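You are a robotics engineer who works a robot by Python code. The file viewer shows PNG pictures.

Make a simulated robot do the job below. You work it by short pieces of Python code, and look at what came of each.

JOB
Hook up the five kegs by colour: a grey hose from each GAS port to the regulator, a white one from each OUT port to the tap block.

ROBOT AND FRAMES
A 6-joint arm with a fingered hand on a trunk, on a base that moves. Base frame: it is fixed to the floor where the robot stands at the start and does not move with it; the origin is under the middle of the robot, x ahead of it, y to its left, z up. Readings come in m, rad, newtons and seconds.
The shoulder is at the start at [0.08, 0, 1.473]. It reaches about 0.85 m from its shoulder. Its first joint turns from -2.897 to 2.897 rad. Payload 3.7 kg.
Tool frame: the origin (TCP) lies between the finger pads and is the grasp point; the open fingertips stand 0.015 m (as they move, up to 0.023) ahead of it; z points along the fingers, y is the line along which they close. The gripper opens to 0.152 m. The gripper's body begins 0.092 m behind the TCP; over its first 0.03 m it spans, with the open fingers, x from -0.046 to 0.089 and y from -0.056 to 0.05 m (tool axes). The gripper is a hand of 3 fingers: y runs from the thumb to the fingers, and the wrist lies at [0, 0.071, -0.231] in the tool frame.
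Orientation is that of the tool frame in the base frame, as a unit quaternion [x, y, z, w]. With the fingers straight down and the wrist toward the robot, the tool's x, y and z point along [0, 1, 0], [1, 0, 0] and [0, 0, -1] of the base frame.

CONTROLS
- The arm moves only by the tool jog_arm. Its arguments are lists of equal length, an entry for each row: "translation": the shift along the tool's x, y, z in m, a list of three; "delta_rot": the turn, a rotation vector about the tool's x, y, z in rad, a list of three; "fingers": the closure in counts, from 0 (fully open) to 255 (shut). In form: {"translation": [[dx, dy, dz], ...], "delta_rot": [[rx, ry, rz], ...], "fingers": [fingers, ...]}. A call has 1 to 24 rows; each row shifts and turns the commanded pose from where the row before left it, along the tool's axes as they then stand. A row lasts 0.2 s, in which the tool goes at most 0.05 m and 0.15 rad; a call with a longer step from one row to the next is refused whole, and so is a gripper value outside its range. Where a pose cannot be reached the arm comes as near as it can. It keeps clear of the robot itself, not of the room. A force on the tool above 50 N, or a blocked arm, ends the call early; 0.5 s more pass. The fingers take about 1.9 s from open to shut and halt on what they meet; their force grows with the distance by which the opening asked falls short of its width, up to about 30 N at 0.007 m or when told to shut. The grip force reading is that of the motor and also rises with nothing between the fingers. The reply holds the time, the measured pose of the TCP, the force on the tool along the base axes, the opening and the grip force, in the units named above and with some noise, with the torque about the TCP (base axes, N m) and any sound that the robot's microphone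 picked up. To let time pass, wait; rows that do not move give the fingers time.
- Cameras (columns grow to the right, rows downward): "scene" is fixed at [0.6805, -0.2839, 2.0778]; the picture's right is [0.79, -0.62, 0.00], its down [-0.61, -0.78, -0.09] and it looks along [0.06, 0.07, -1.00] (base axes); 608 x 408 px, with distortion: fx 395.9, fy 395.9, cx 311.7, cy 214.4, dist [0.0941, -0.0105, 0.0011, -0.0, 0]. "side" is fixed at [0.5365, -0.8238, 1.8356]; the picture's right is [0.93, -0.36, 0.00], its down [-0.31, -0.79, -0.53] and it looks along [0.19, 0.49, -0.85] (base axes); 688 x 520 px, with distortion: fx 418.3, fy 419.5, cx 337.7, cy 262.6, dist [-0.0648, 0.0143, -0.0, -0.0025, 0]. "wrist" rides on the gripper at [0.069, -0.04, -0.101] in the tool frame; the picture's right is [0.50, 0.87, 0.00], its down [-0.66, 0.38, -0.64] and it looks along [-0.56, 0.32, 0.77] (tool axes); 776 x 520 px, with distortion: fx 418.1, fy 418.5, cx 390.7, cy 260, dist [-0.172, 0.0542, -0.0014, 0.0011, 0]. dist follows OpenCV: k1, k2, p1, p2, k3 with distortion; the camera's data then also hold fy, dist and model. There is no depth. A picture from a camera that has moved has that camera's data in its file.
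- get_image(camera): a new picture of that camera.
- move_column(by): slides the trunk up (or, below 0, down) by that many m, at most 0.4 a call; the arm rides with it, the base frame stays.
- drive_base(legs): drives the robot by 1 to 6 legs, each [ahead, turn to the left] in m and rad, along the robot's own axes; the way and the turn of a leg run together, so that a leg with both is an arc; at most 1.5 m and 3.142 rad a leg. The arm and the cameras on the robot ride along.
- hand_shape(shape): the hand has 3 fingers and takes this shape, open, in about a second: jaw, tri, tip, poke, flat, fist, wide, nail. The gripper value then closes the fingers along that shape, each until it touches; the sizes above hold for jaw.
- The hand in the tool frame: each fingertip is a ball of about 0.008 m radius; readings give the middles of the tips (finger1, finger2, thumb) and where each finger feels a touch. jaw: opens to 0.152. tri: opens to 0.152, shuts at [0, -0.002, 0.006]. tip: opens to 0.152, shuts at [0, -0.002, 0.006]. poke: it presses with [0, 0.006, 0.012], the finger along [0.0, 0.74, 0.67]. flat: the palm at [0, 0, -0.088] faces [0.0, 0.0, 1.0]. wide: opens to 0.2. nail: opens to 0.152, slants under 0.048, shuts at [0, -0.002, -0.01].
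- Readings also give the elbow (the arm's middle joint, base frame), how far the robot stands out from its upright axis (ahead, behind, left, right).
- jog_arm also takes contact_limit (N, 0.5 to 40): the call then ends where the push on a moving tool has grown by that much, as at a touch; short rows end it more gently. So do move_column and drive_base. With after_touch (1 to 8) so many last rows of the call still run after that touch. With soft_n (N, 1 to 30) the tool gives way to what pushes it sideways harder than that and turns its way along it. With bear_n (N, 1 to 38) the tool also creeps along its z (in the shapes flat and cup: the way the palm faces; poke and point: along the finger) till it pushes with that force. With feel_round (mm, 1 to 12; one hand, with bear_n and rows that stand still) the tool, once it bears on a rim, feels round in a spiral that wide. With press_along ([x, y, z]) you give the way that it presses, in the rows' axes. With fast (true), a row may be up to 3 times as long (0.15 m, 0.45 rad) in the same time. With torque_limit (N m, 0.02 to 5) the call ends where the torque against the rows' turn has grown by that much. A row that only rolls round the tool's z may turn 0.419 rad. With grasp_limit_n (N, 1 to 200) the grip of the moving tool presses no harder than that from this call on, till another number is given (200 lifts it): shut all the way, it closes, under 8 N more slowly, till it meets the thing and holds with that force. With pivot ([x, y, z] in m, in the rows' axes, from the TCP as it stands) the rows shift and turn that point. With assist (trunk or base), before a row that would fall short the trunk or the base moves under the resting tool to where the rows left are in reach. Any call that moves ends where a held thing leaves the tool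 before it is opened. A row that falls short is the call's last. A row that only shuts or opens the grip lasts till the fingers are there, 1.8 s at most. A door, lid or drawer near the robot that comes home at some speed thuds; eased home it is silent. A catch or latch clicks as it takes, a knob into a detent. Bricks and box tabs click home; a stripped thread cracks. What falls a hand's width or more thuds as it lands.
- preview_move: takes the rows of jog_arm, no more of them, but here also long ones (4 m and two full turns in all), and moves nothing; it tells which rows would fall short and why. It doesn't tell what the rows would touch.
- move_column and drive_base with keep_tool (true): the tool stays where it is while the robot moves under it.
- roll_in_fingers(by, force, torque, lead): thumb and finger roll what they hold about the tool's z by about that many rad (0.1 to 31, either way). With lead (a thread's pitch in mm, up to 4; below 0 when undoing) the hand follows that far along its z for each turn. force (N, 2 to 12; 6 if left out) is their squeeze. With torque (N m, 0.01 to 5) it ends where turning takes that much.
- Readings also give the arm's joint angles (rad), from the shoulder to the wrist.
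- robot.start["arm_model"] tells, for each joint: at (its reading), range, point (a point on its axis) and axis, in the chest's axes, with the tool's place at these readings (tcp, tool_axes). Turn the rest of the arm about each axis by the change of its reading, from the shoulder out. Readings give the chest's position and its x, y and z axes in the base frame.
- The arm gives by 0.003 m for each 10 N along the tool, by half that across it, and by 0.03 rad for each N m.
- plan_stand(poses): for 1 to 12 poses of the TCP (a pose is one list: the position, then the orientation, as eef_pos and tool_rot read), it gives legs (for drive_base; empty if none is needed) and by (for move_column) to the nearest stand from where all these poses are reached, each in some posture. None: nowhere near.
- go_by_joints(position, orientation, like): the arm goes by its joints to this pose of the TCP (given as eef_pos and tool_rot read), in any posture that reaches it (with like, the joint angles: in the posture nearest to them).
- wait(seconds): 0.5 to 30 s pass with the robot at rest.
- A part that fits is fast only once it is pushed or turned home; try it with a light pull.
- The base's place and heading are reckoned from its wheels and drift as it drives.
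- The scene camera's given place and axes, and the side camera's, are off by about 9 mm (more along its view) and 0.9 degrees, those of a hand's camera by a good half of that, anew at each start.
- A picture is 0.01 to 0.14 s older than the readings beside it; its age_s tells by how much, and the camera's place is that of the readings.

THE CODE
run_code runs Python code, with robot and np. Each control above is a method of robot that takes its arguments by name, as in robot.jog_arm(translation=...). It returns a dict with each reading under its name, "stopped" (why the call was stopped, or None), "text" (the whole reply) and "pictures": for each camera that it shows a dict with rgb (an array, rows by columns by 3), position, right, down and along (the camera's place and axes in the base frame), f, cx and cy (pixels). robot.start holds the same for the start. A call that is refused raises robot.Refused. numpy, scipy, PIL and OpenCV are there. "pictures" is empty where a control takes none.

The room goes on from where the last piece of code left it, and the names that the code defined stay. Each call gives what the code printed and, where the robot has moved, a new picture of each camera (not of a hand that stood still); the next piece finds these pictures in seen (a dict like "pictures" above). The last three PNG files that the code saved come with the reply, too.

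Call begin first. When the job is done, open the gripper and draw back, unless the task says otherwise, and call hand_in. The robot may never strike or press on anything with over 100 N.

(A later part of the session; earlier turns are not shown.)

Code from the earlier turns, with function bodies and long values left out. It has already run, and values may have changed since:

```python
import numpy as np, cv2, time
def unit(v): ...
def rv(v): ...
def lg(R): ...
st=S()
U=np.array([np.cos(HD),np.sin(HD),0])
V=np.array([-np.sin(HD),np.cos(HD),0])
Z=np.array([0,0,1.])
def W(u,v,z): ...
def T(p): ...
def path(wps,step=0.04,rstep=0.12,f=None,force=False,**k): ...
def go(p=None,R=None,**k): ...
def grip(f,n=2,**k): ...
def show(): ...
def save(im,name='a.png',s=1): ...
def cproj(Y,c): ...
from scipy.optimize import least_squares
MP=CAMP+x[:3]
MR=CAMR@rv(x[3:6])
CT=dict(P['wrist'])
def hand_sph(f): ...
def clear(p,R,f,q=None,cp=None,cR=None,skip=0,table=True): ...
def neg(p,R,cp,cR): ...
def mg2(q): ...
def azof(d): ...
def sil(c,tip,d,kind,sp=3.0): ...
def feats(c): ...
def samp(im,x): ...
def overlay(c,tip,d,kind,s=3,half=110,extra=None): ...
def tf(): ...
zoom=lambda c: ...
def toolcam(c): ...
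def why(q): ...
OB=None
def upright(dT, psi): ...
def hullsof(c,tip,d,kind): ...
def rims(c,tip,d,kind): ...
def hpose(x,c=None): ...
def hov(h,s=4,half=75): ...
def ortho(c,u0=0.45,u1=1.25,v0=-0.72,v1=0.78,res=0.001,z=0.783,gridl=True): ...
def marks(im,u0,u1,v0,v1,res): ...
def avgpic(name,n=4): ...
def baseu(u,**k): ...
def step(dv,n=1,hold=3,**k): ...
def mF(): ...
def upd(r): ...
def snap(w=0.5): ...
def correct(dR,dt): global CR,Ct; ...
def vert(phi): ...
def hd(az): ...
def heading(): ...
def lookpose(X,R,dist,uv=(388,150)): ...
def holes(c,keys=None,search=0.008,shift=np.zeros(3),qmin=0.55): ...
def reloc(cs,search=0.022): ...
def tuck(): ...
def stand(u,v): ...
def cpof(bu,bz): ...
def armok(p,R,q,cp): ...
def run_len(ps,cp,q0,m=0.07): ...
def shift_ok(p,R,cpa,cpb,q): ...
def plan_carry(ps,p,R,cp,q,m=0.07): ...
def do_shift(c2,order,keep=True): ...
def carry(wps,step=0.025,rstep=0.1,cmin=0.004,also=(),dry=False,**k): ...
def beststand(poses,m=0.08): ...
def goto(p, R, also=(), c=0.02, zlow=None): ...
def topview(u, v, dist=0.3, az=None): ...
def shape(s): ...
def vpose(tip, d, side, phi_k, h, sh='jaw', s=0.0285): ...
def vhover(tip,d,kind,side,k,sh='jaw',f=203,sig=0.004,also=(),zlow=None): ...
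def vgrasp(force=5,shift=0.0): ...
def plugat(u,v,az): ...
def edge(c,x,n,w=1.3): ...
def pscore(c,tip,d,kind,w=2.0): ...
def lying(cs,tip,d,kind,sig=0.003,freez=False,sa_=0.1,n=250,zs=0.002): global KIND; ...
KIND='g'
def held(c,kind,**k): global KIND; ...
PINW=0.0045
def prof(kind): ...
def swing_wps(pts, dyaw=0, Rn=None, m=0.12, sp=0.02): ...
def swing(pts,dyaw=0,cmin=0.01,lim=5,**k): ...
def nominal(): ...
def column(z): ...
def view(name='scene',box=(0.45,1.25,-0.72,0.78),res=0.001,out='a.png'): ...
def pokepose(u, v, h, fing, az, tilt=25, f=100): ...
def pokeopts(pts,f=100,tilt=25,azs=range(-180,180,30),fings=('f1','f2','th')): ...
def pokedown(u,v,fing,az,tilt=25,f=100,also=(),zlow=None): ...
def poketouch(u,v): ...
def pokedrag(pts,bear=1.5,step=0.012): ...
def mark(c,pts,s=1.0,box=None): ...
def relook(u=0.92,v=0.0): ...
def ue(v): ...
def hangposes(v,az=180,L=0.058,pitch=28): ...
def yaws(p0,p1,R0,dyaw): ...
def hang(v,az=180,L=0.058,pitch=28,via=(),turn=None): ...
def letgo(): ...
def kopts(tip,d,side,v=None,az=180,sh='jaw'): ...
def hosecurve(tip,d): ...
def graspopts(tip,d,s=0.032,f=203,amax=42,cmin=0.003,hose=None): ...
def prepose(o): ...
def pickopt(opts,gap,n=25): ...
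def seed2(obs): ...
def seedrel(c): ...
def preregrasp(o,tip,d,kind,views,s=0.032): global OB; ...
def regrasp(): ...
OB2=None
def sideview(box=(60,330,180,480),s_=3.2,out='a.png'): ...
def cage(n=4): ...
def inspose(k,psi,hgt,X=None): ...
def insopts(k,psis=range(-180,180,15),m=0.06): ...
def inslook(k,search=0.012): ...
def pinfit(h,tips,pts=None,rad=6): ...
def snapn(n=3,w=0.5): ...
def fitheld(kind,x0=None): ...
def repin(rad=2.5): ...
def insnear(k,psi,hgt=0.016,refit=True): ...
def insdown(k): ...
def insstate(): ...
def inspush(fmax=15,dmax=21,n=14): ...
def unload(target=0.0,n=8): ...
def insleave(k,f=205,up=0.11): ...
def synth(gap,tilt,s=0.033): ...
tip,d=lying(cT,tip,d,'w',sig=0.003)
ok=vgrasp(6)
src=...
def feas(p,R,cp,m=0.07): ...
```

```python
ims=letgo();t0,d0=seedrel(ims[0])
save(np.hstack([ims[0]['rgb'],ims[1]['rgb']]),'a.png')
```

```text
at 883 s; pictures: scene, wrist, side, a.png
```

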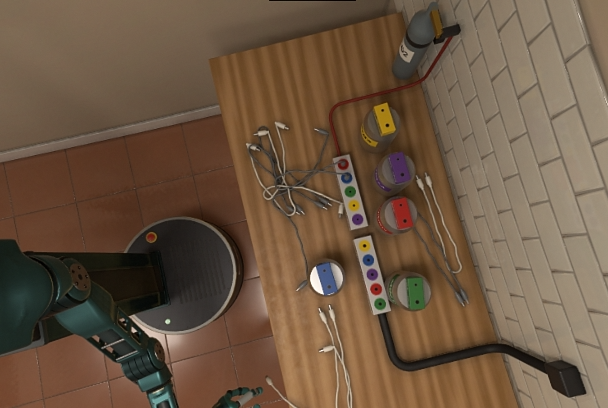

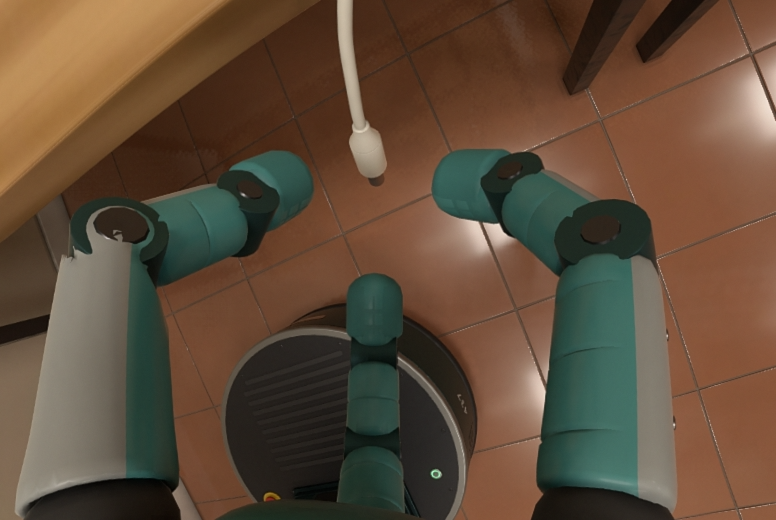

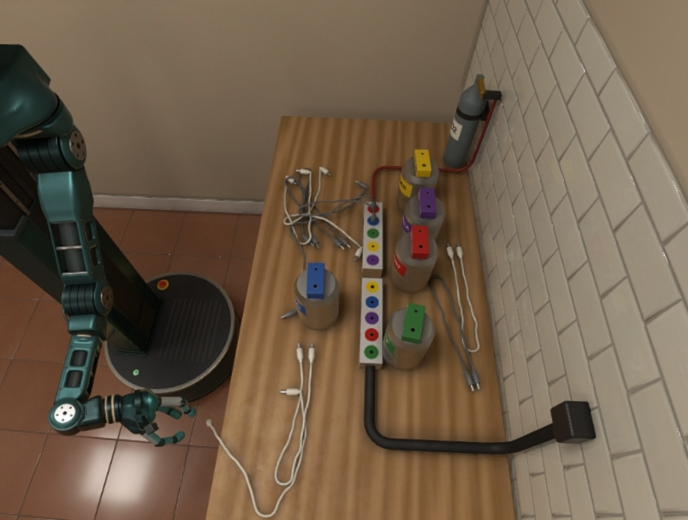

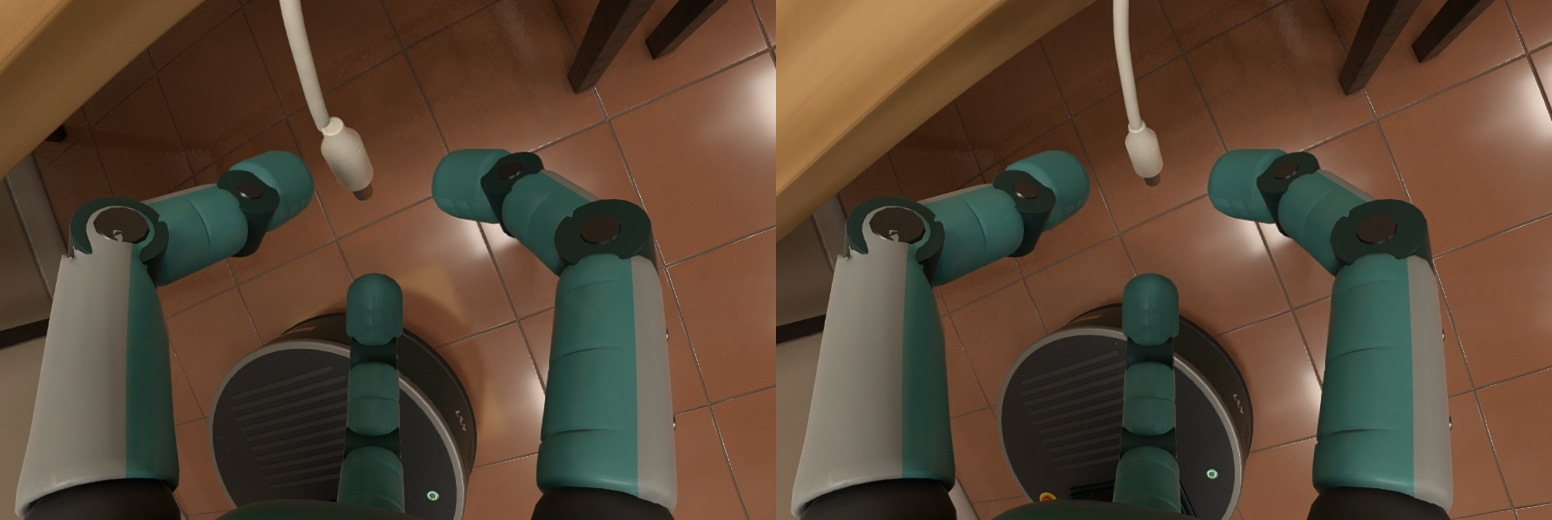

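```python
go(st.p+0.06*V-0.01*Z,step=0.02);ims.append(snap(1.0))
t,d=seed2([(ims[0],(364,195),(333,122)),(ims[1],(377,182),(360,126))])
tH,dH=lying(ims[1:],t,d,'w',sig=.005,freez=True,sa_=.15,zs=.006,n=700)
save(np.hstack([overlay(c,tH,dH,'w',s=2,half=90) for c in ims]),'a.png')
o=graspopts(tH,dH);o90=pickopt(o,90);o210=pickopt(o,210)
```

```text
seed [ 0.4986 -0.2941  0.5611] len 0.109 err 0.0016 0.0015
fit score 0.08 rms 0.50 n 31 tip [ 0.4997 -0.3061  0.6147] az 85.5 el -64.7 moved [  1.  -12.   53.7]
gap 90 a 37 ro 30 a1 31 a2 24 clr 4.6 stand [0.32 0.1  1.27] q [ 1.48  0.66  0.46  0.17 -1.67 -0.32]
gap 210 a 19 ro 0 a1 15 a2 12 clr 15.0 stand [0.28 0.1  1.27] q [ 1.21  0.6   0.63 -0.46 -1.31 -1.49]
at 885 s; pictures: scene, wrist, side, a.png
```

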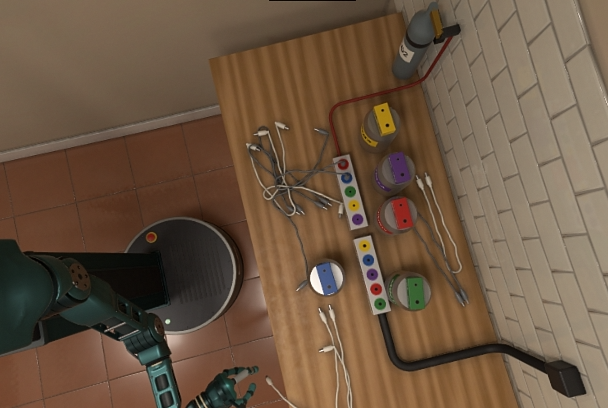

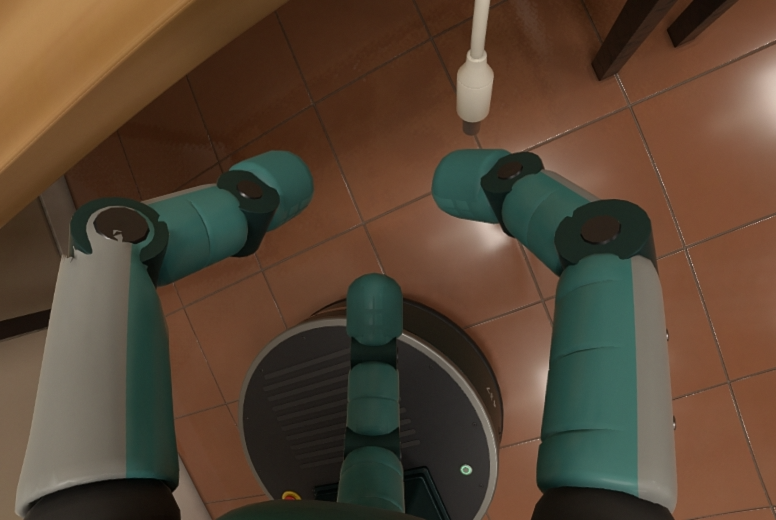

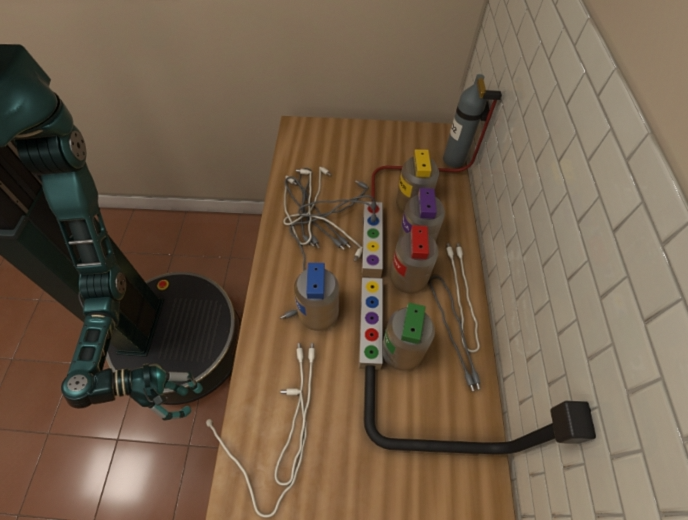

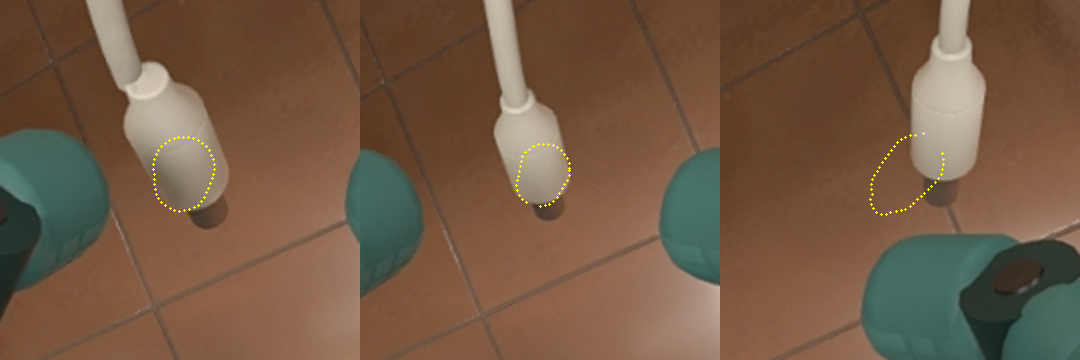

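```python
src='''
def autoplug(cs,near,kind,rad=0.06,d0=None):
    global KIND;KIND=kind
    g=np.arange(-rad,rad+1e-6,0.003);X=near+np.stack(np.meshgrid(g,g,g),-1).reshape(-1,3);sc=np.zeros(len(X))
    for c in cs:
        feats(c);m=((c['pn']>0.5)&(c['teal']<0.3)).astype(np.uint8);m=cv2.morphologyEx(m,cv2.MORPH_CLOSE,np.ones((3,3)));dt=cv2.distanceTransform(m,cv2.DIST_L2,5)
        Y=(X-c['position'])@c['Rc'];uv=cproj(Y,c);r=418*0.008/np.maximum(Y[:,2],0.03);ok=(uv[:,0]>2)&(uv[:,0]<773)&(uv[:,1]>2)&(uv[:,1]<517)&(Y[:,2]>0.08)
        ij=np.clip(np.round(uv).astype(int),0,[775,519]);mx=cv2.dilate(dt,np.ones((15,15)))
        sc+=np.where(ok,np.abs(dt[ij[:,1],ij[:,0]]/r-0.97)+np.abs(mx[ij[:,1],ij[:,0]]/r-0.97),3)
    sc+=0.15*np.linalg.norm(X-near,axis=1)/rad;best=None;rng=np.random.default_rng(0);d0=-Z if d0 is None else d0
    for it in range(3):
        i=sc.argmin();m=X[i];s0=sc[i];sc[np.linalg.norm(X-m,axis=1)<0.02]=9
        for j in range(160):
            d=unit(d0+rng.normal(size=3)*0.6);t=m+(0.028+rng.normal()*0.003)*d
            v=np.mean([pscore(c,t,d,kind,4.0)+pscore(c,t,d,kind,2.0) for c in cs])/2
            if best is None or v>best[0]: best=(v,t,d)
    t,d=lying(list(cs),best[1],best[2],kind,sig=.003,freez=True,sa_=.12,zs=.003,n=300)
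    return t,d
'''
exec(src);open('/workdir/runs/start0/lib9.py','a').write(src)
import time;t_=time.time()
tH,dH=autoplug(ims[1:],t0-0.028*d0-0.02*Z,'w');print(time.time()-t_)
save(np.hstack([overlay(c,tH,dH,'w',s=2,half=90) for c in ims]),'a.png')
o=graspopts(tH,dH);o90=pickopt(o,90);o210=pickopt(o,210)
```

```text
fit score 0.84 rms 0.35 n 125 tip [ 0.4881 -0.3282  0.6728] az 126.9 el -72.5 moved [ 0.8 -0.8 -0.6]
16.244376182556152
gap 90 a 19 ro 30 a1 15 a2 12 clr 6.1 stand [0.47 0.1  1.27] q [ 1.6   0.75  0.53 -0.52 -1.72 -1.19]
gap 210 a 16 ro 30 a1 11 a2 12 clr 4.3 stand [0.12 0.1  1.27] q [ 0.99  0.7   0.68 -0.18 -0.91 -2.53]
at 885 s; pictures: a.png
```

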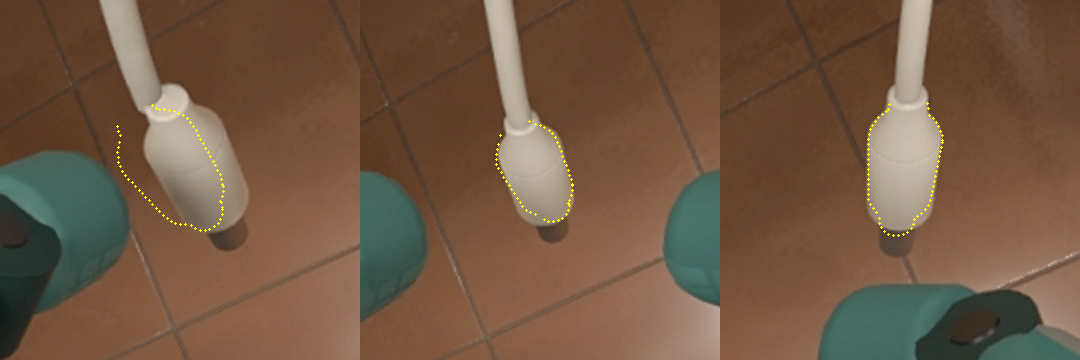

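```python
src='''
_feats=feats if '_feats' not in globals() else _feats
def feats(c):
    if 'pn' in c and 'L3' in c: return
    c.pop('pn',None);_feats(c);c['L3']=np.log(cv2.GaussianBlur(c['rgb'].astype(np.float32),(0,0),0.7)+8)
def cedge(c,x,n,w=1.3):
    return np.minimum(np.linalg.norm(samp3(c['L3'],x-w*n)-samp3(c['L3'],x+w*n),axis=-1)*2.2,0.8)*(1-np.maximum(samp(c['teal'],x-w*n),samp(c['teal'],x+w*n)))
def samp3(im,x):
    x=np.asarray(x,np.float32);sh=x.shape[:-1];x=x.reshape(1,-1,2)
    return cv2.remap(im,x[...,0],x[...,1],cv2.INTER_LINEAR).reshape(sh+(3,))
def pscore(c,tip,d,kind,w=2.0):
    S=sil(c,tip,d,kind);x,n=S[:,:2],S[:,2:4];pin=S[:,7]==0
    pi=samp(c['pn'],x-w*n);t=samp(c['teal'],x-w*n)
    e=edge(c,x,n,w)+0.5*(pi-1)*(1-0.85*t)
    if pin.any(): e[pin]=cedge(c,x[pin],n[pin],w)*1.2-(0.6*np.clip(samp(c['li'],x[pin]-w*n[pin])-samp(c['li'],x[pin]+w*n[pin])-0.35,0,0.5)*2*pi[pin] if kind=='w' else 0)
    return e.mean()
def icp(cs,x0,pose,kind,prior=None,rads=(4,3,2,2,1.5)):
    x0=np.array(x0,float)
    for rad in rads:
        D=[]
        for c in cs:
            tip,d=pose(x0,c);S=sil(c,tip,d,kind,2.0);x,n=S[:,:2],S[:,2:4];o=np.arange(-rad,rad+.01,0.25);pin=S[:,7]==0
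            X=x[:,None]+o[None,:,None]*n[:,None];N=np.broadcast_to(n[:,None],X.shape)
            e=edge(c,X,N)
            if pin.any(): e[pin]=cedge(c,X[pin],N[pin])
            e=cv2.GaussianBlur(e.astype(np.float32),(9,1),2.0)
            k=(e*(1-0.3*(o/rad)**2)).argmax(1);v=e[np.arange(len(x)),k]
            ok=(v>0.25)&(samp(c['teal'],x-2.5*n)<0.3)&(k>0)&(k<len(o)-1)
            D.append((c,(x+o[k][:,None]*n)[ok],n[ok],S[ok,4:7]-tip,d,np.sqrt(v[ok])))
        def res(xx):
            out=[]
            for c,y,n,X,d0,w in D:
                tip,d=pose(xx,c);Rr=rv(np.cross(d0,d))
                out.append(w*((cproj((tip+X@Rr.T-c['position'])@c['Rc'],c)-y)*n).sum(1))
            if prior: out.append(prior(xx))
            return np.concatenate(out)
        s=least_squares(res,x0,loss='soft_l1',f_scale=0.7,x_scale='jac',max_nfev=12);x0=s.x
    return x0,np.sqrt(np.mean(np.minimum(s.fun**2,4))),len(s.fun)
'''
exec(src);open('/workdir/runs/start0/lib9.py','a').write(src)
t,d=seed2([(ims[1],(377,181),(360,125)),(ims[2],(470,129),(476,54))])
tH,dH=lying(ims[1:],t,d,'w',sig=.001,freez=True,sa_=.05,zs=.001,n=100)
t2,d2=autoplug(ims[1:],t0-0.028*d0-0.02*Z,'w')
save(np.hstack([overlay(c,tH,dH,'w',s=2,half=70) for c in ims[1:]]+[overlay(c,t2,d2,'w',s=2,half=70) for c in ims[1:]]),'a.png',1.3);print(PINW)
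```

```text
seed [ 0.4819 -0.3255  0.6732] len 0.052 err 0.0006 0.0002
fit score 0.94 rms 0.13 n 174 tip [ 0.4824 -0.3258  0.6735] az 139.3 el -62.0 moved [ 0.5 -0.4  0.4]
fit score 0.93 rms 0.11 n 174 tip [ 0.4824 -0.3258  0.6733] az 139.0 el -61.9 moved [-4.8  1.7 -0.1]
0.0045
at 885 s; pictures: a.png
```

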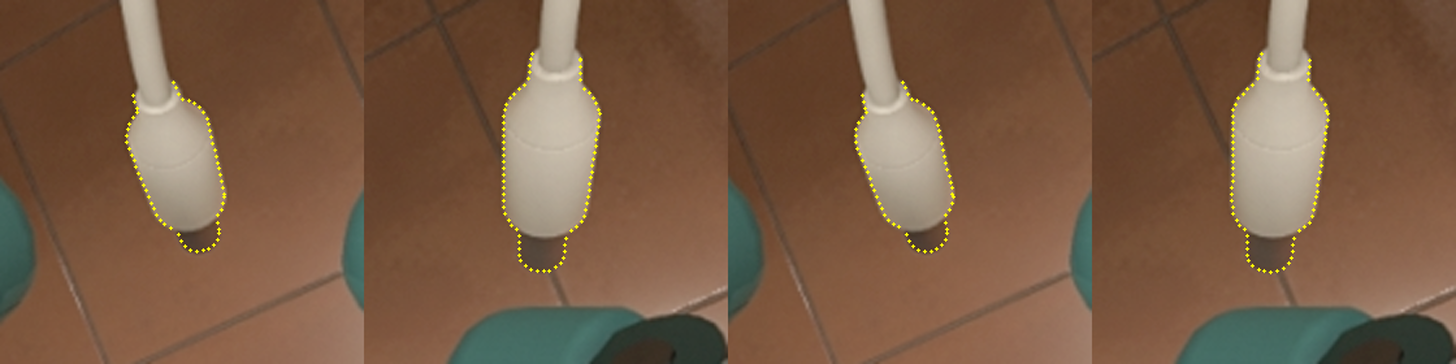

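```python
o=graspopts(tH,dH);o90=pickopt(o,90);o210=pickopt(o,210)
for x in [x for x in o if x['gap']==210][:14]:
    b=beststand([prepose(x)[:2],(x['p'],x['R'])],0.06);print(round(x['a']),x['ro'],x['a1'],x['a2'],round(x['c']*1000),round(azof(prepose(x)[2])),None if b is None else (T(b[1]).round(2),neg(x['p'],x['R'],b[1],st.cR).round(2)))
```

```text
gap 90 a 20 ro 30 a1 19 a2 6 clr 4.4 stand [0.5  0.1  1.27] q [ 1.56  0.69  0.62 -0.73 -1.65 -1.34]
gap 210 a 19 ro 30 a1 15 a2 12 clr 3.8 stand [0.44 0.1  1.32] q [ 1.63  0.48  0.9   0.19 -1.02  2.74]
19 30 15 12 4 -14 (array([0.44, 0.1 , 1.32]), array([ 1.63,  0.48,  0.9 ,  0.19, -1.02,  2.74]))
20 30 19 6 4 -13 (array([0.4 , 0.1 , 1.37]), array([ 1.53,  0.44,  0.75,  0.21, -0.71,  2.74]))
21 30 11 18 4 -15 (array([0.5 , 0.1 , 1.27]), array([ 1.76,  0.59,  0.89,  0.2 , -1.26,  2.69]))
22 30 19 12 6 -15 (array([0.4 , 0.1 , 1.37]), array([ 1.57,  0.55,  0.56,  0.28, -0.69,  2.72]))
23 30 15 18 6 -16 (array([0.47, 0.1 , 1.32]), array([ 1.72,  0.6 ,  0.67,  0.26, -1.  ,  2.67]))
23 30 23 0 6 -11 (array([0.4 , 0.1 , 1.37]), array([ 1.53,  0.32,  0.93,  0.25, -0.66,  2.65]))
24 30 23 6 7 -13 (array([0.4 , 0.1 , 1.37]), array([ 1.56,  0.39,  0.83,  0.3 , -0.7 ,  2.67]))
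25 30 19 18 8 -18 (array([0.04, 0.11, 1.12]), array([ 0.9 ,  0.96,  0.72, -0.05, -1.26, -2.65]))
25 30 23 12 8 -16 (array([0.4 , 0.1 , 1.37]), array([ 1.59,  0.48,  0.68,  0.36, -0.71,  2.67]))
26 30 11 24 7 -17 (array([0.5 , 0.1 , 1.27]), array([ 1.78,  0.71,  0.64,  0.24, -1.21,  2.7 ]))
27 30 27 0 8 -11 (array([0.4 , 0.1 , 1.37]), array([ 1.57,  0.29,  0.97,  0.37, -0.64,  2.56]))
27 30 27 6 9 -14 (array([0.4 , 0.1 , 1.37]), array([ 1.6 ,  0.35,  0.89,  0.4 , -0.68,  2.59]))
27 30 15 24 9 -19 (array([0.5 , 0.1 , 1.27]), array([ 1.81,  0.65,  0.76,  0.28, -1.24,  2.69]))
28 30 23 18 10 -19 (array([0.08, 0.11, 1.22]), array([ 0.96,  0.79,  0.69, -0.03, -1.  , -2.69]))
at 885 s; pictures: none, as the robot has not moved
```

```python
go(st.p+0.04*Z-0.03*U,step=0.02)
stand(0.30,-0.15);c=relook(0.92,-0.02);c=snap();reloc(c,0.008);show()
```

```text
stand [ 0.2923 -0.1496  1.4719] heading -1.5
reloc n 11 of 11 shift [-3.9  4.1  0. ] turn 0.64 deg res 0.5
reloc n 11 of 11 shift [-0.1 -0.2  0. ] turn -0.02 deg res 0.5
uvz [ 0.9213 -0.1337  1.0927] z-axis [ 0.0028  0.0004 -1.    ] y-axis [-0.8725  0.4887 -0.0022] q [-0.127  0.681  1.391 -0.386 -1.478 -2.601] F [0.2, 0.6, 0.3] open 0.1157 gf 0.1 chest [ 0.2934 -0.1524  1.4713]
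at 919 s; pictures: scene, wrist, side
```

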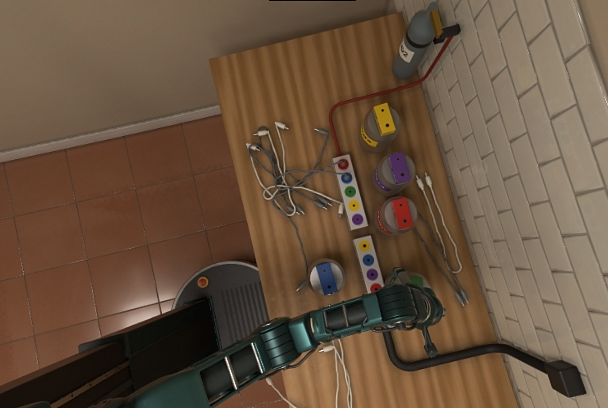

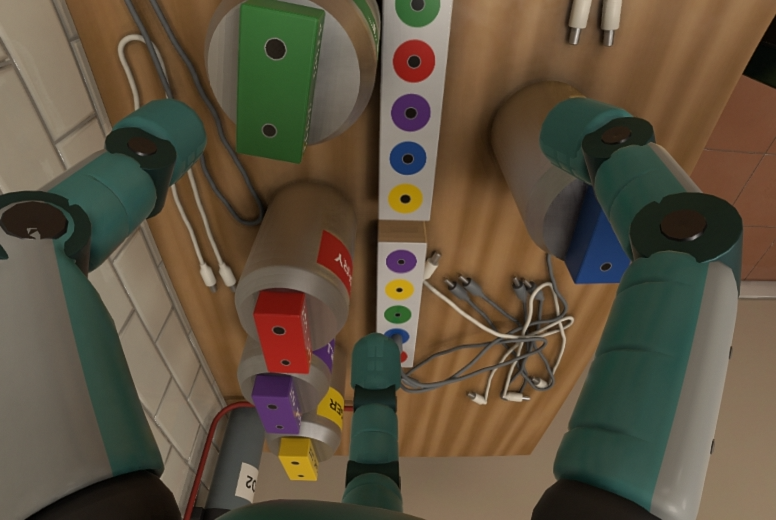

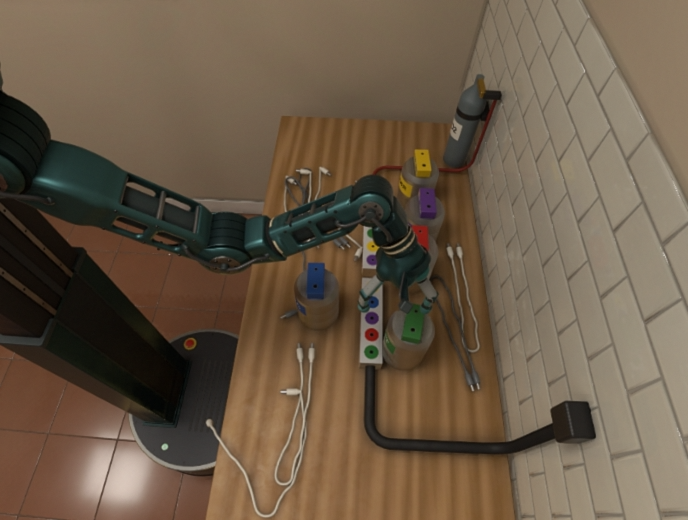

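```python
src='''
def obst(tip,d): return np.vstack([[tip-x*d for x in np.linspace(0,0.05,6)],hosecurve(tip,d)])
def visible(p,R,X,f):
    H=hand_sph(f)[:21];Y=(X-p)@R-MP;uv=cproj(Y@MR,CT)
    if (Y@MR)[:,2].min()<0.05 or uv[:,0].min()<40 or uv[:,0].max()>736 or uv[:,1].min()<25 or uv[:,1].max()>400: return -1
    C=H[:,:3]-MP;dc=np.linalg.norm(C,axis=1);n=Y/np.linalg.norm(Y,axis=1)[:,None]
    ang=np.arccos(np.clip(n@(C/dc[:,None]).T,-1,1))-np.arcsin(H[:,3]/dc)[None]
    return (ang*np.linalg.norm(Y,axis=1)[:,None]).min()
def viewposes(o,tip,d,f=150):
    R=o['R'];g=prepose(o)[2];X=np.array([tip-x*d for x in (0,0.015,0.03,0.045)]);ob=obst(tip,d);ob=ob if OB2 is None else np.vstack([ob,OB2]);H=hand_sph(f);L=[];s=np.cross(R[:,2],g)
    for a in (0.01,0.025,0.04,0.055,0.07):
        for b in (0.015,0.03,0.045,0.06,0.075):
            for l in (-0.06,-0.04,-0.02,0,0.02,0.04,0.06):
                p=o['p']-a*g-b*R[:,2]+l*s
                if (np.linalg.norm((p+H[:,:3]@R.T)[:,None]-ob[None],axis=2)-H[:,3:4]).min()<0.02 or clear(p,R,f)[0]<0.012 or visible(p,R,X,f)<0.010: continue
                L.append(p)
    best=None;m=X[2]
    for i,p in enumerate(L):
        for p2 in L[i+1:]:
            r1,r2=m-p-R@MP,m-p2-R@MP;an=np.arccos(min(1,unit(r1)@unit(r2)));sc=min(an,0.4)-1.5*(np.linalg.norm(r1)+np.linalg.norm(r2))
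            if best is None or sc>best[0]:
                if all((np.linalg.norm(((p+(p2-p)*t)+H[:,:3]@R.T)[:,None]-ob[None],axis=2)-H[:,3:4]).min()>0.015 for t in (.25,.5,.75)): best=(sc,p,p2)
    return sorted(best[1:],key=lambda p:-np.linalg.norm(p-o['p']))
def lookplug(tip,d,kind,gap,auto=False,cmin=0.005):
    global OB
    o=pickopt(graspopts(tip,d,cmin=cmin),gap);R=o['R'];P=viewposes(o,tip,d)
    OB=obst(tip,d) if OB2 is None else np.vstack([obst(tip,d),OB2])
    try:
        shape('jaw');grip(150,grasp_limit_n=200);goto(P[0],R,also=[(P[1],R),prepose(o)[:2],(o['p'],R)],c=0.01)
    finally: OB=OB2
    cs=[snap(1.0)];go(P[1],R,step=0.02);cs.append(snap(0.7))
    if auto: t,dd=autoplug(cs,tip-0.028*d,kind,0.03,d)
    else: t,dd=lying(cs,tip,d,kind,sig=.004,freez=True,sa_=.08,zs=.003,n=400)
    st.re=dict(o=o,tip=t,d=dd,kind=kind,s=0.032,cs=cs,gap=gap);return np.hstack([overlay(c,t,dd,kind,s=2,half=90) for c in cs])
def regrasp(force=10,s=0.032,cmin=0.004):
    k=st.re;t,d=k['tip'],k['d'];o0=k['o']
    L=[o for o in graspopts(t,d,s=s,cmin=cmin) if o['gap']==k['gap'] and np.linalg.norm(lg(o['R'].T@o0['R']))<0.4 and feas(o['p'],o['R'],st.cp,0.05) is not None and feas(*prepose(o)[:2],st.cp,0.05) is not None]
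    o=L[0];k['o']=o;p0,R,g=prepose(o);p=o['p'];print('a %.0f ro %d clr %.1f'%(o['a'],o['ro'],o['c']*1000))
    grip(190);go(p0-0.01*g,R,step=0.015,contact_limit=3);go(p0,R);c=snap();e=p0-st.p
    grip(198);r=path([(p-0.014*g,R),(p,R)],step=0.005,contact_limit=2.5)
    if r['stopped']: show();tf();return False
    k['c0']=snap();grip(255,4,grasp_limit_n=5);tf();tc=st.r.get('touch')
    if tc is None or any(x is None for x in tc): return False
    grip(255,4,grasp_limit_n=force);cage();snap();st.dT=R.T@d;nominal();return True
'''
exec(src);open('/workdir/runs/start0/lib9.py','a').write(src)
save(lookplug(tH,dH,'w',210),'a.png',1.5);show()
```

```text
gap 210 a 22 ro 30 a1 19 a2 12 clr 6.1 stand [ 0.24 -0.15  1.47] q [ 0.84  0.03  0.9  -0.3  -0.5  -2.42]
  stand -> [ 0.123 -0.15   1.42 ]
fit score 0.87 rms 0.24 n 273 tip [ 0.4759 -0.3248  0.6753] az 138.7 el -62.1 moved [-6.5  1.   1.7]
uvz [ 0.4685 -0.3333  0.7247] z-axis [ 0.0123  0.2489 -0.9684] y-axis [-0.2501  0.9385  0.2381] q [ 0.595  0.093  1.14  -0.321 -0.862 -2.241] F [0.4, 0.1, -0.8] open 0.062 gf 0.1 chest [ 0.1202 -0.1508  1.4203]
at 932 s; pictures: scene, wrist, side, a.png
```

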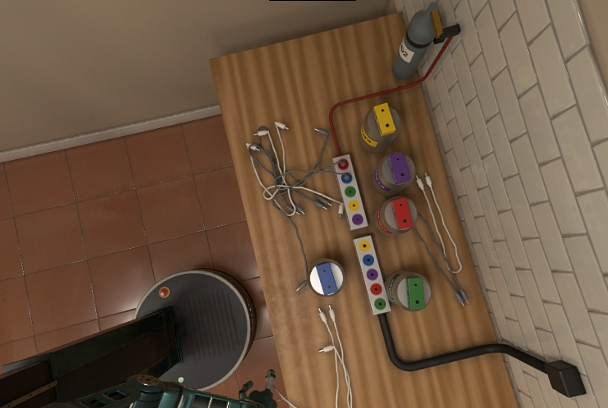

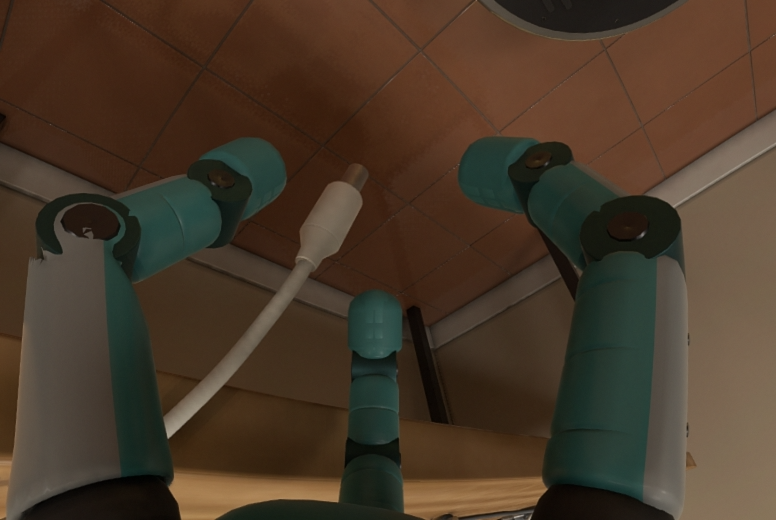

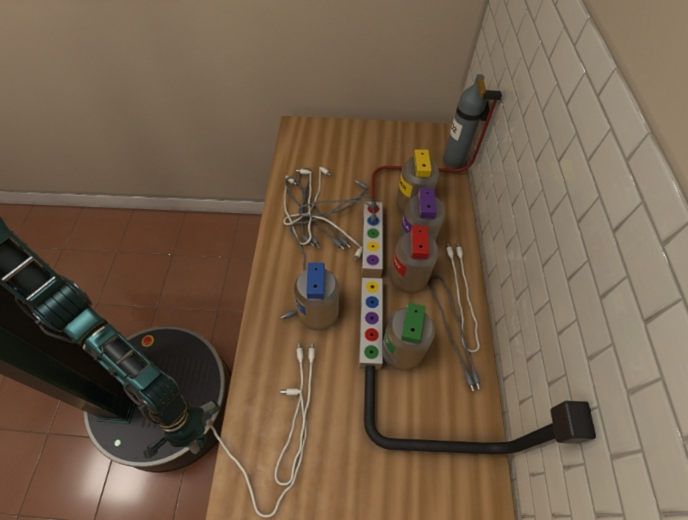

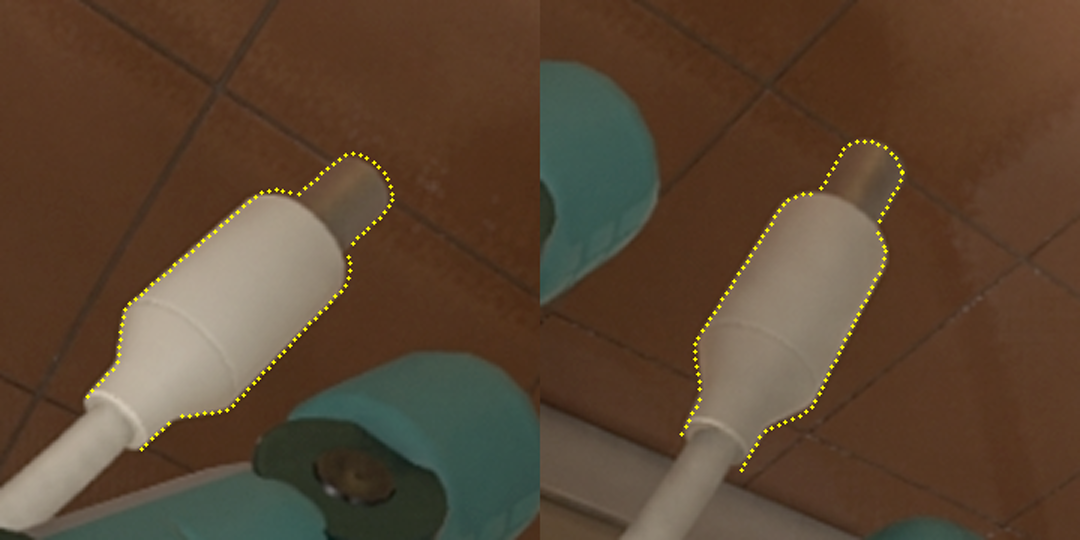

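```python
ok=regrasp(10,cmin=0.008);print(ok);save(np.hstack([zoom(st.re['c0']),zoom(st.c)]),'a.png');show()
```

```text
a 16 ro 30 clr 8.3
  f 255 r [13.3 13.7 16. ] z [5.8 6.1 5.9] open 0.013 gf 4.7 touch [[0.0072, 0.0026, 0.0078], [-0.0079, 0.0028, 0.0064], [-0.0001, -0.0089, 0.0047]] F [-0.2 -0.3 -0. ]
cage centre [-0.1 -1.1] R 7.9 gaps [114. 127. 120.] gf 9.4
True
uvz [ 0.488  -0.3375  0.7109] z-axis [-0.1044  0.2223 -0.9694] y-axis [-0.2749  0.9303  0.2429] q [ 0.517  0.25   0.866 -0.442 -0.843 -2.155] F [-0.4, -0.3, -0.2] open 0.0125 gf 10.4 chest [ 0.1203 -0.1508  1.4203]
at 945 s; pictures: scene, wrist, side, a.png
```

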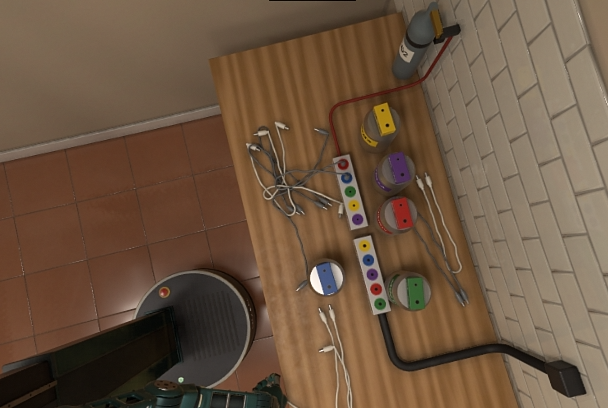

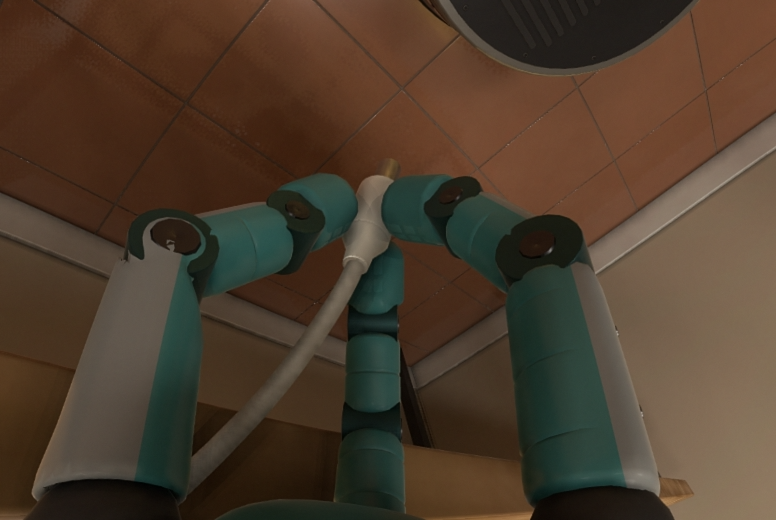

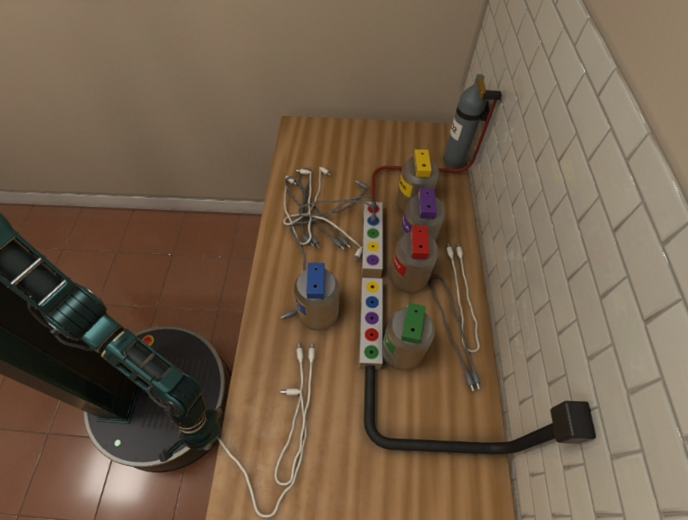

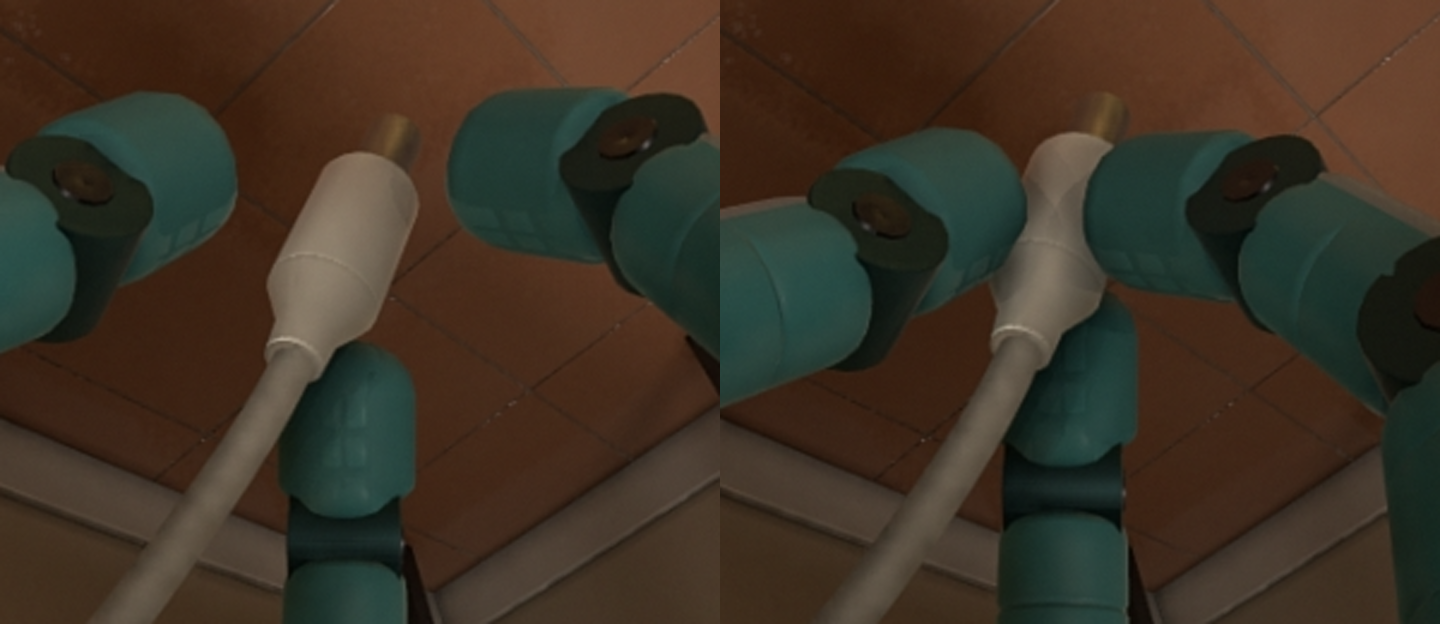

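```python
h=fitheld('w');save(hov(h),'b.png')
go(st.p+0.10*Z-0.015*U,step=0.015);column(1.473);st.Rn=upright(st.dT,115)
go(W(0.52,-0.38,0.90),st.Rn,step=0.015);nominal()
swing([W(0.66,-0.44,1.05),W(0.70,-0.40,1.25)]);snap();tf()
```

```text
held: score 2570 rms 0.38 n 74  centre -0.6 -2.1 tilt 1.3 7.8 s 34.1 tip [0.0002 0.0026 0.0387] cons [ 0.0716  0.1021 -0.1737]
pinfit sc 9.6 shift -0.5 -0.5 n 42 rms 0.29  centre -0.6 -2.1 tilt 1.4 7.5 s 34.1 tip moved [ 0.1 -0.2  0.1]
swing end [ 0.7   -0.401  1.25 ] tilt 0.0 q [ 0.32  0.89  1.58 -0.56 -1.77 -2.65] F [0.1 0.  0.3]
  f 255 r [12.6 12.8 13.4] z [4.7 5.5 4.7] open 0.0137 gf 10.0 touch [[0.0076, 0.002, 0.0075], [-0.0074, 0.0016, 0.0051], [0.0002, -0.009, 0.0039]] F [-0.3 -0.1 -0.4]
at 970 s; pictures: scene, wrist, side, b.png
```

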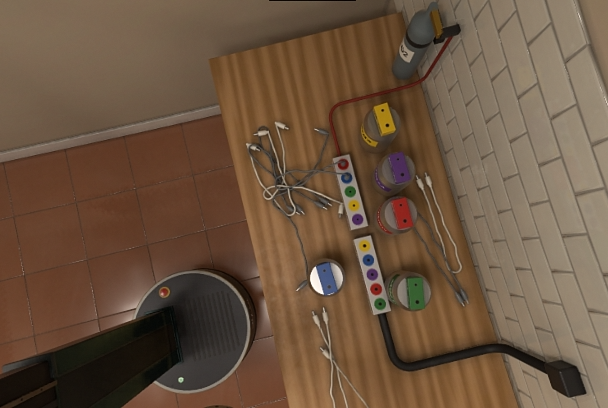

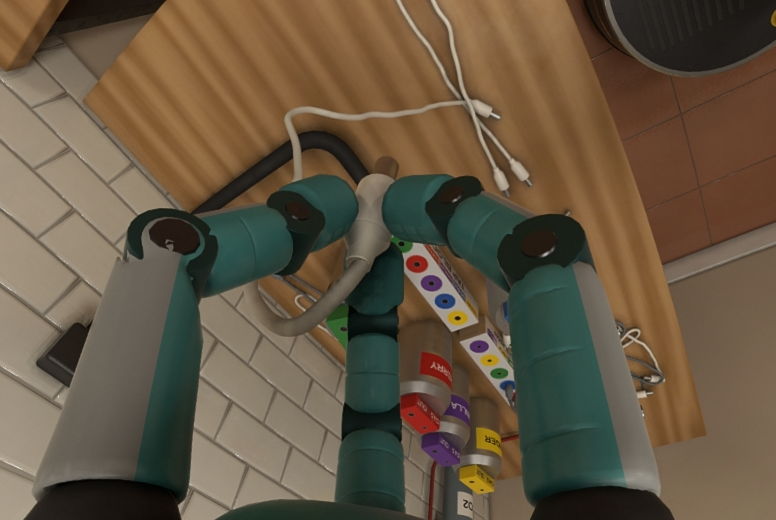

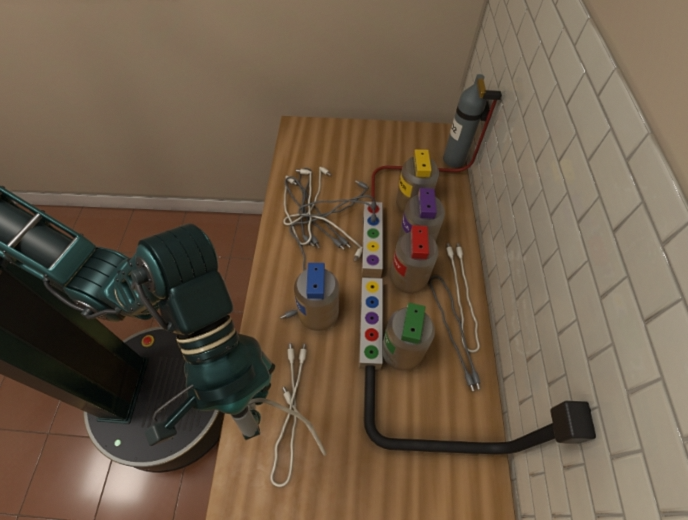

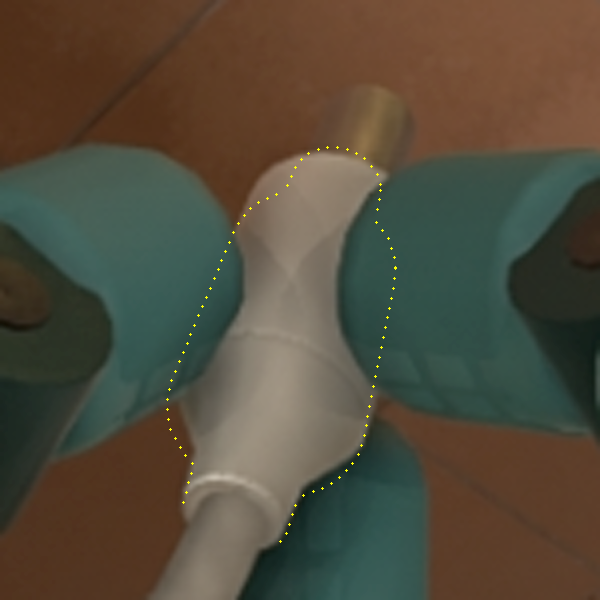

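```python
cH=h['k'];tipsH=cH['tips']
swing([W(0.72,-0.42,1.36),W(0.72,-0.40,1.46)]);c=snap(1.5);tf()
```

```text
swing end [ 0.719 -0.4    1.46 ] tilt 16.0 q [ 0.3   1.27  1.61 -0.61 -1.87 -2.73] F [ 0.1 -0.5 -0.9]
  f 255 r [12.6 12.8 13.4] z [4.7 5.5 4.7] open 0.0136 gf 10.4 touch [[0.0069, 0.0022, 0.0075], [-0.0068, 0.002, 0.0046], [-0.0006, -0.0087, 0.0049]] F [ 0.1 -0.  -0.5]
at 981 s; pictures: scene, wrist, side
```

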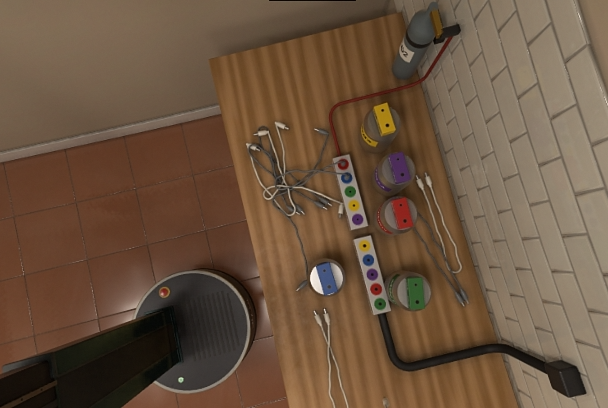

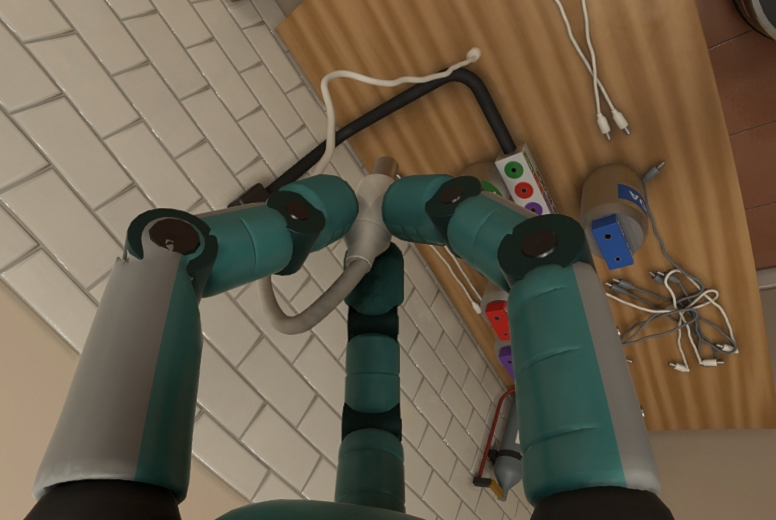

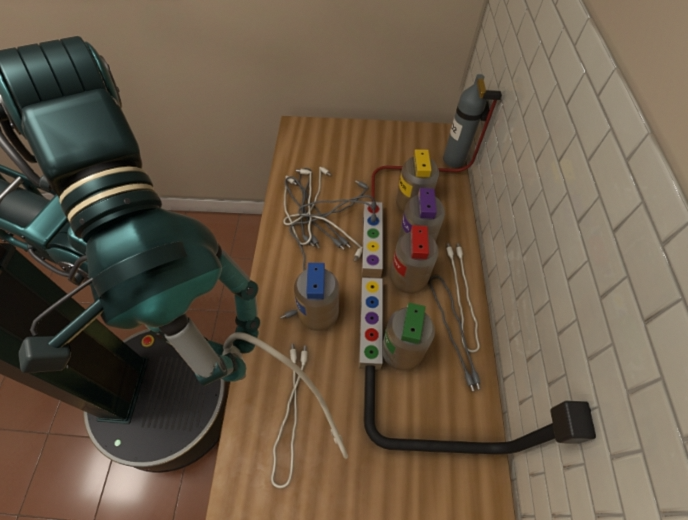

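```python
baseu(0.02)
swing([W(0.40,-0.46,1.46)],dyaw=-45);snap(1.0)
swing([W(0.40,-0.42,1.15)]);c=snap(1.0);tf();show()
```

```text
Traceback (most recent call last):
  File "code127", line 2, in <module>
    swing([W(0.40,-0.46,1.46)],dyaw=-45);snap(1.0)
    ~~~~~^^^^^^^^^^^^^^^^^^^^^^^^^^^^^^^
Exception: swing out of reach at [ 0.418  -0.4548  1.4601]
at 986 s; pictures: scene, wrist, side
```

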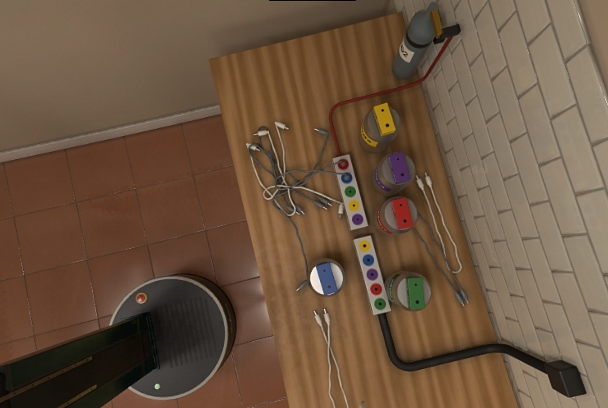

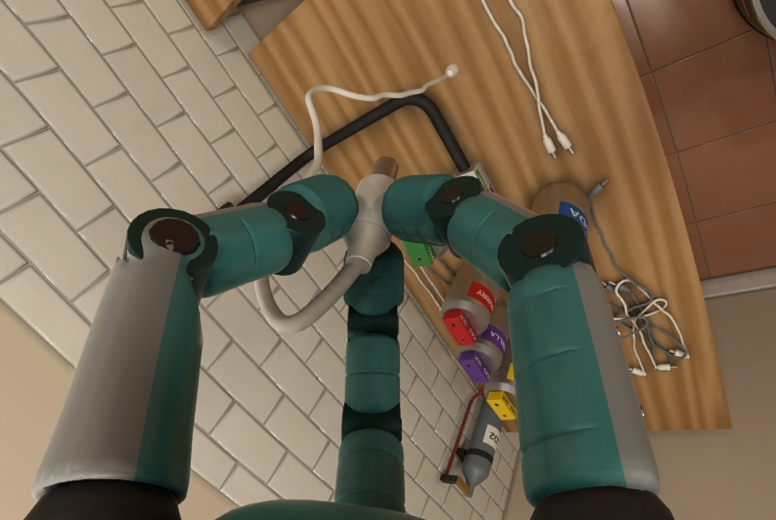

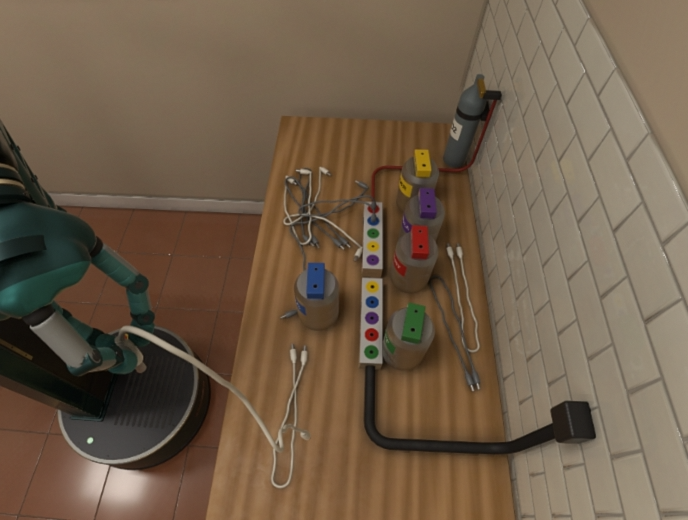

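```python
swing([W(0.52,-0.53,1.46),W(0.38,-0.61,1.45)],dyaw=-40);snap(1.5)
swing([W(0.38,-0.55,1.2),W(0.39,-0.45,1.1)]);c=snap(1.0);tf();show()
```

```text
swing end [ 0.382 -0.612  1.449] tilt 28.0 q [ 0.83  1.1   1.95 -0.75 -1.86 -2.68] F [ 0.5 -0.6 -0.9]
swing end [ 0.393 -0.45   1.1  ] tilt 0.0 q [ 0.55  0.36  1.96 -0.82 -1.85 -2.29] F [-0.7 -0.7 -0.4]
  f 255 r [13.1 14.3 15. ] z [5.9 6.5 4.6] open 0.0138 gf 6.9 touch [[0.0065, 0.0023, 0.0084], [-0.0069, 0.0019, 0.0052], [-0.0009, -0.0089, 0.005]] F [ 0.1  0.3 -0.4]
uvz [ 0.3926 -0.4498  1.1006] z-axis [-0.0063 -0.1429 -0.9897] y-axis [ 0.2673  0.9535 -0.1394] q [ 0.555  0.365  1.955 -0.822 -1.854 -2.292] F [0.2, -0.3, -0.6] open 0.0138 gf 6.9 chest [ 0.0202 -0.1485  1.4731]
at 1024 s; pictures: scene, wrist, side
```

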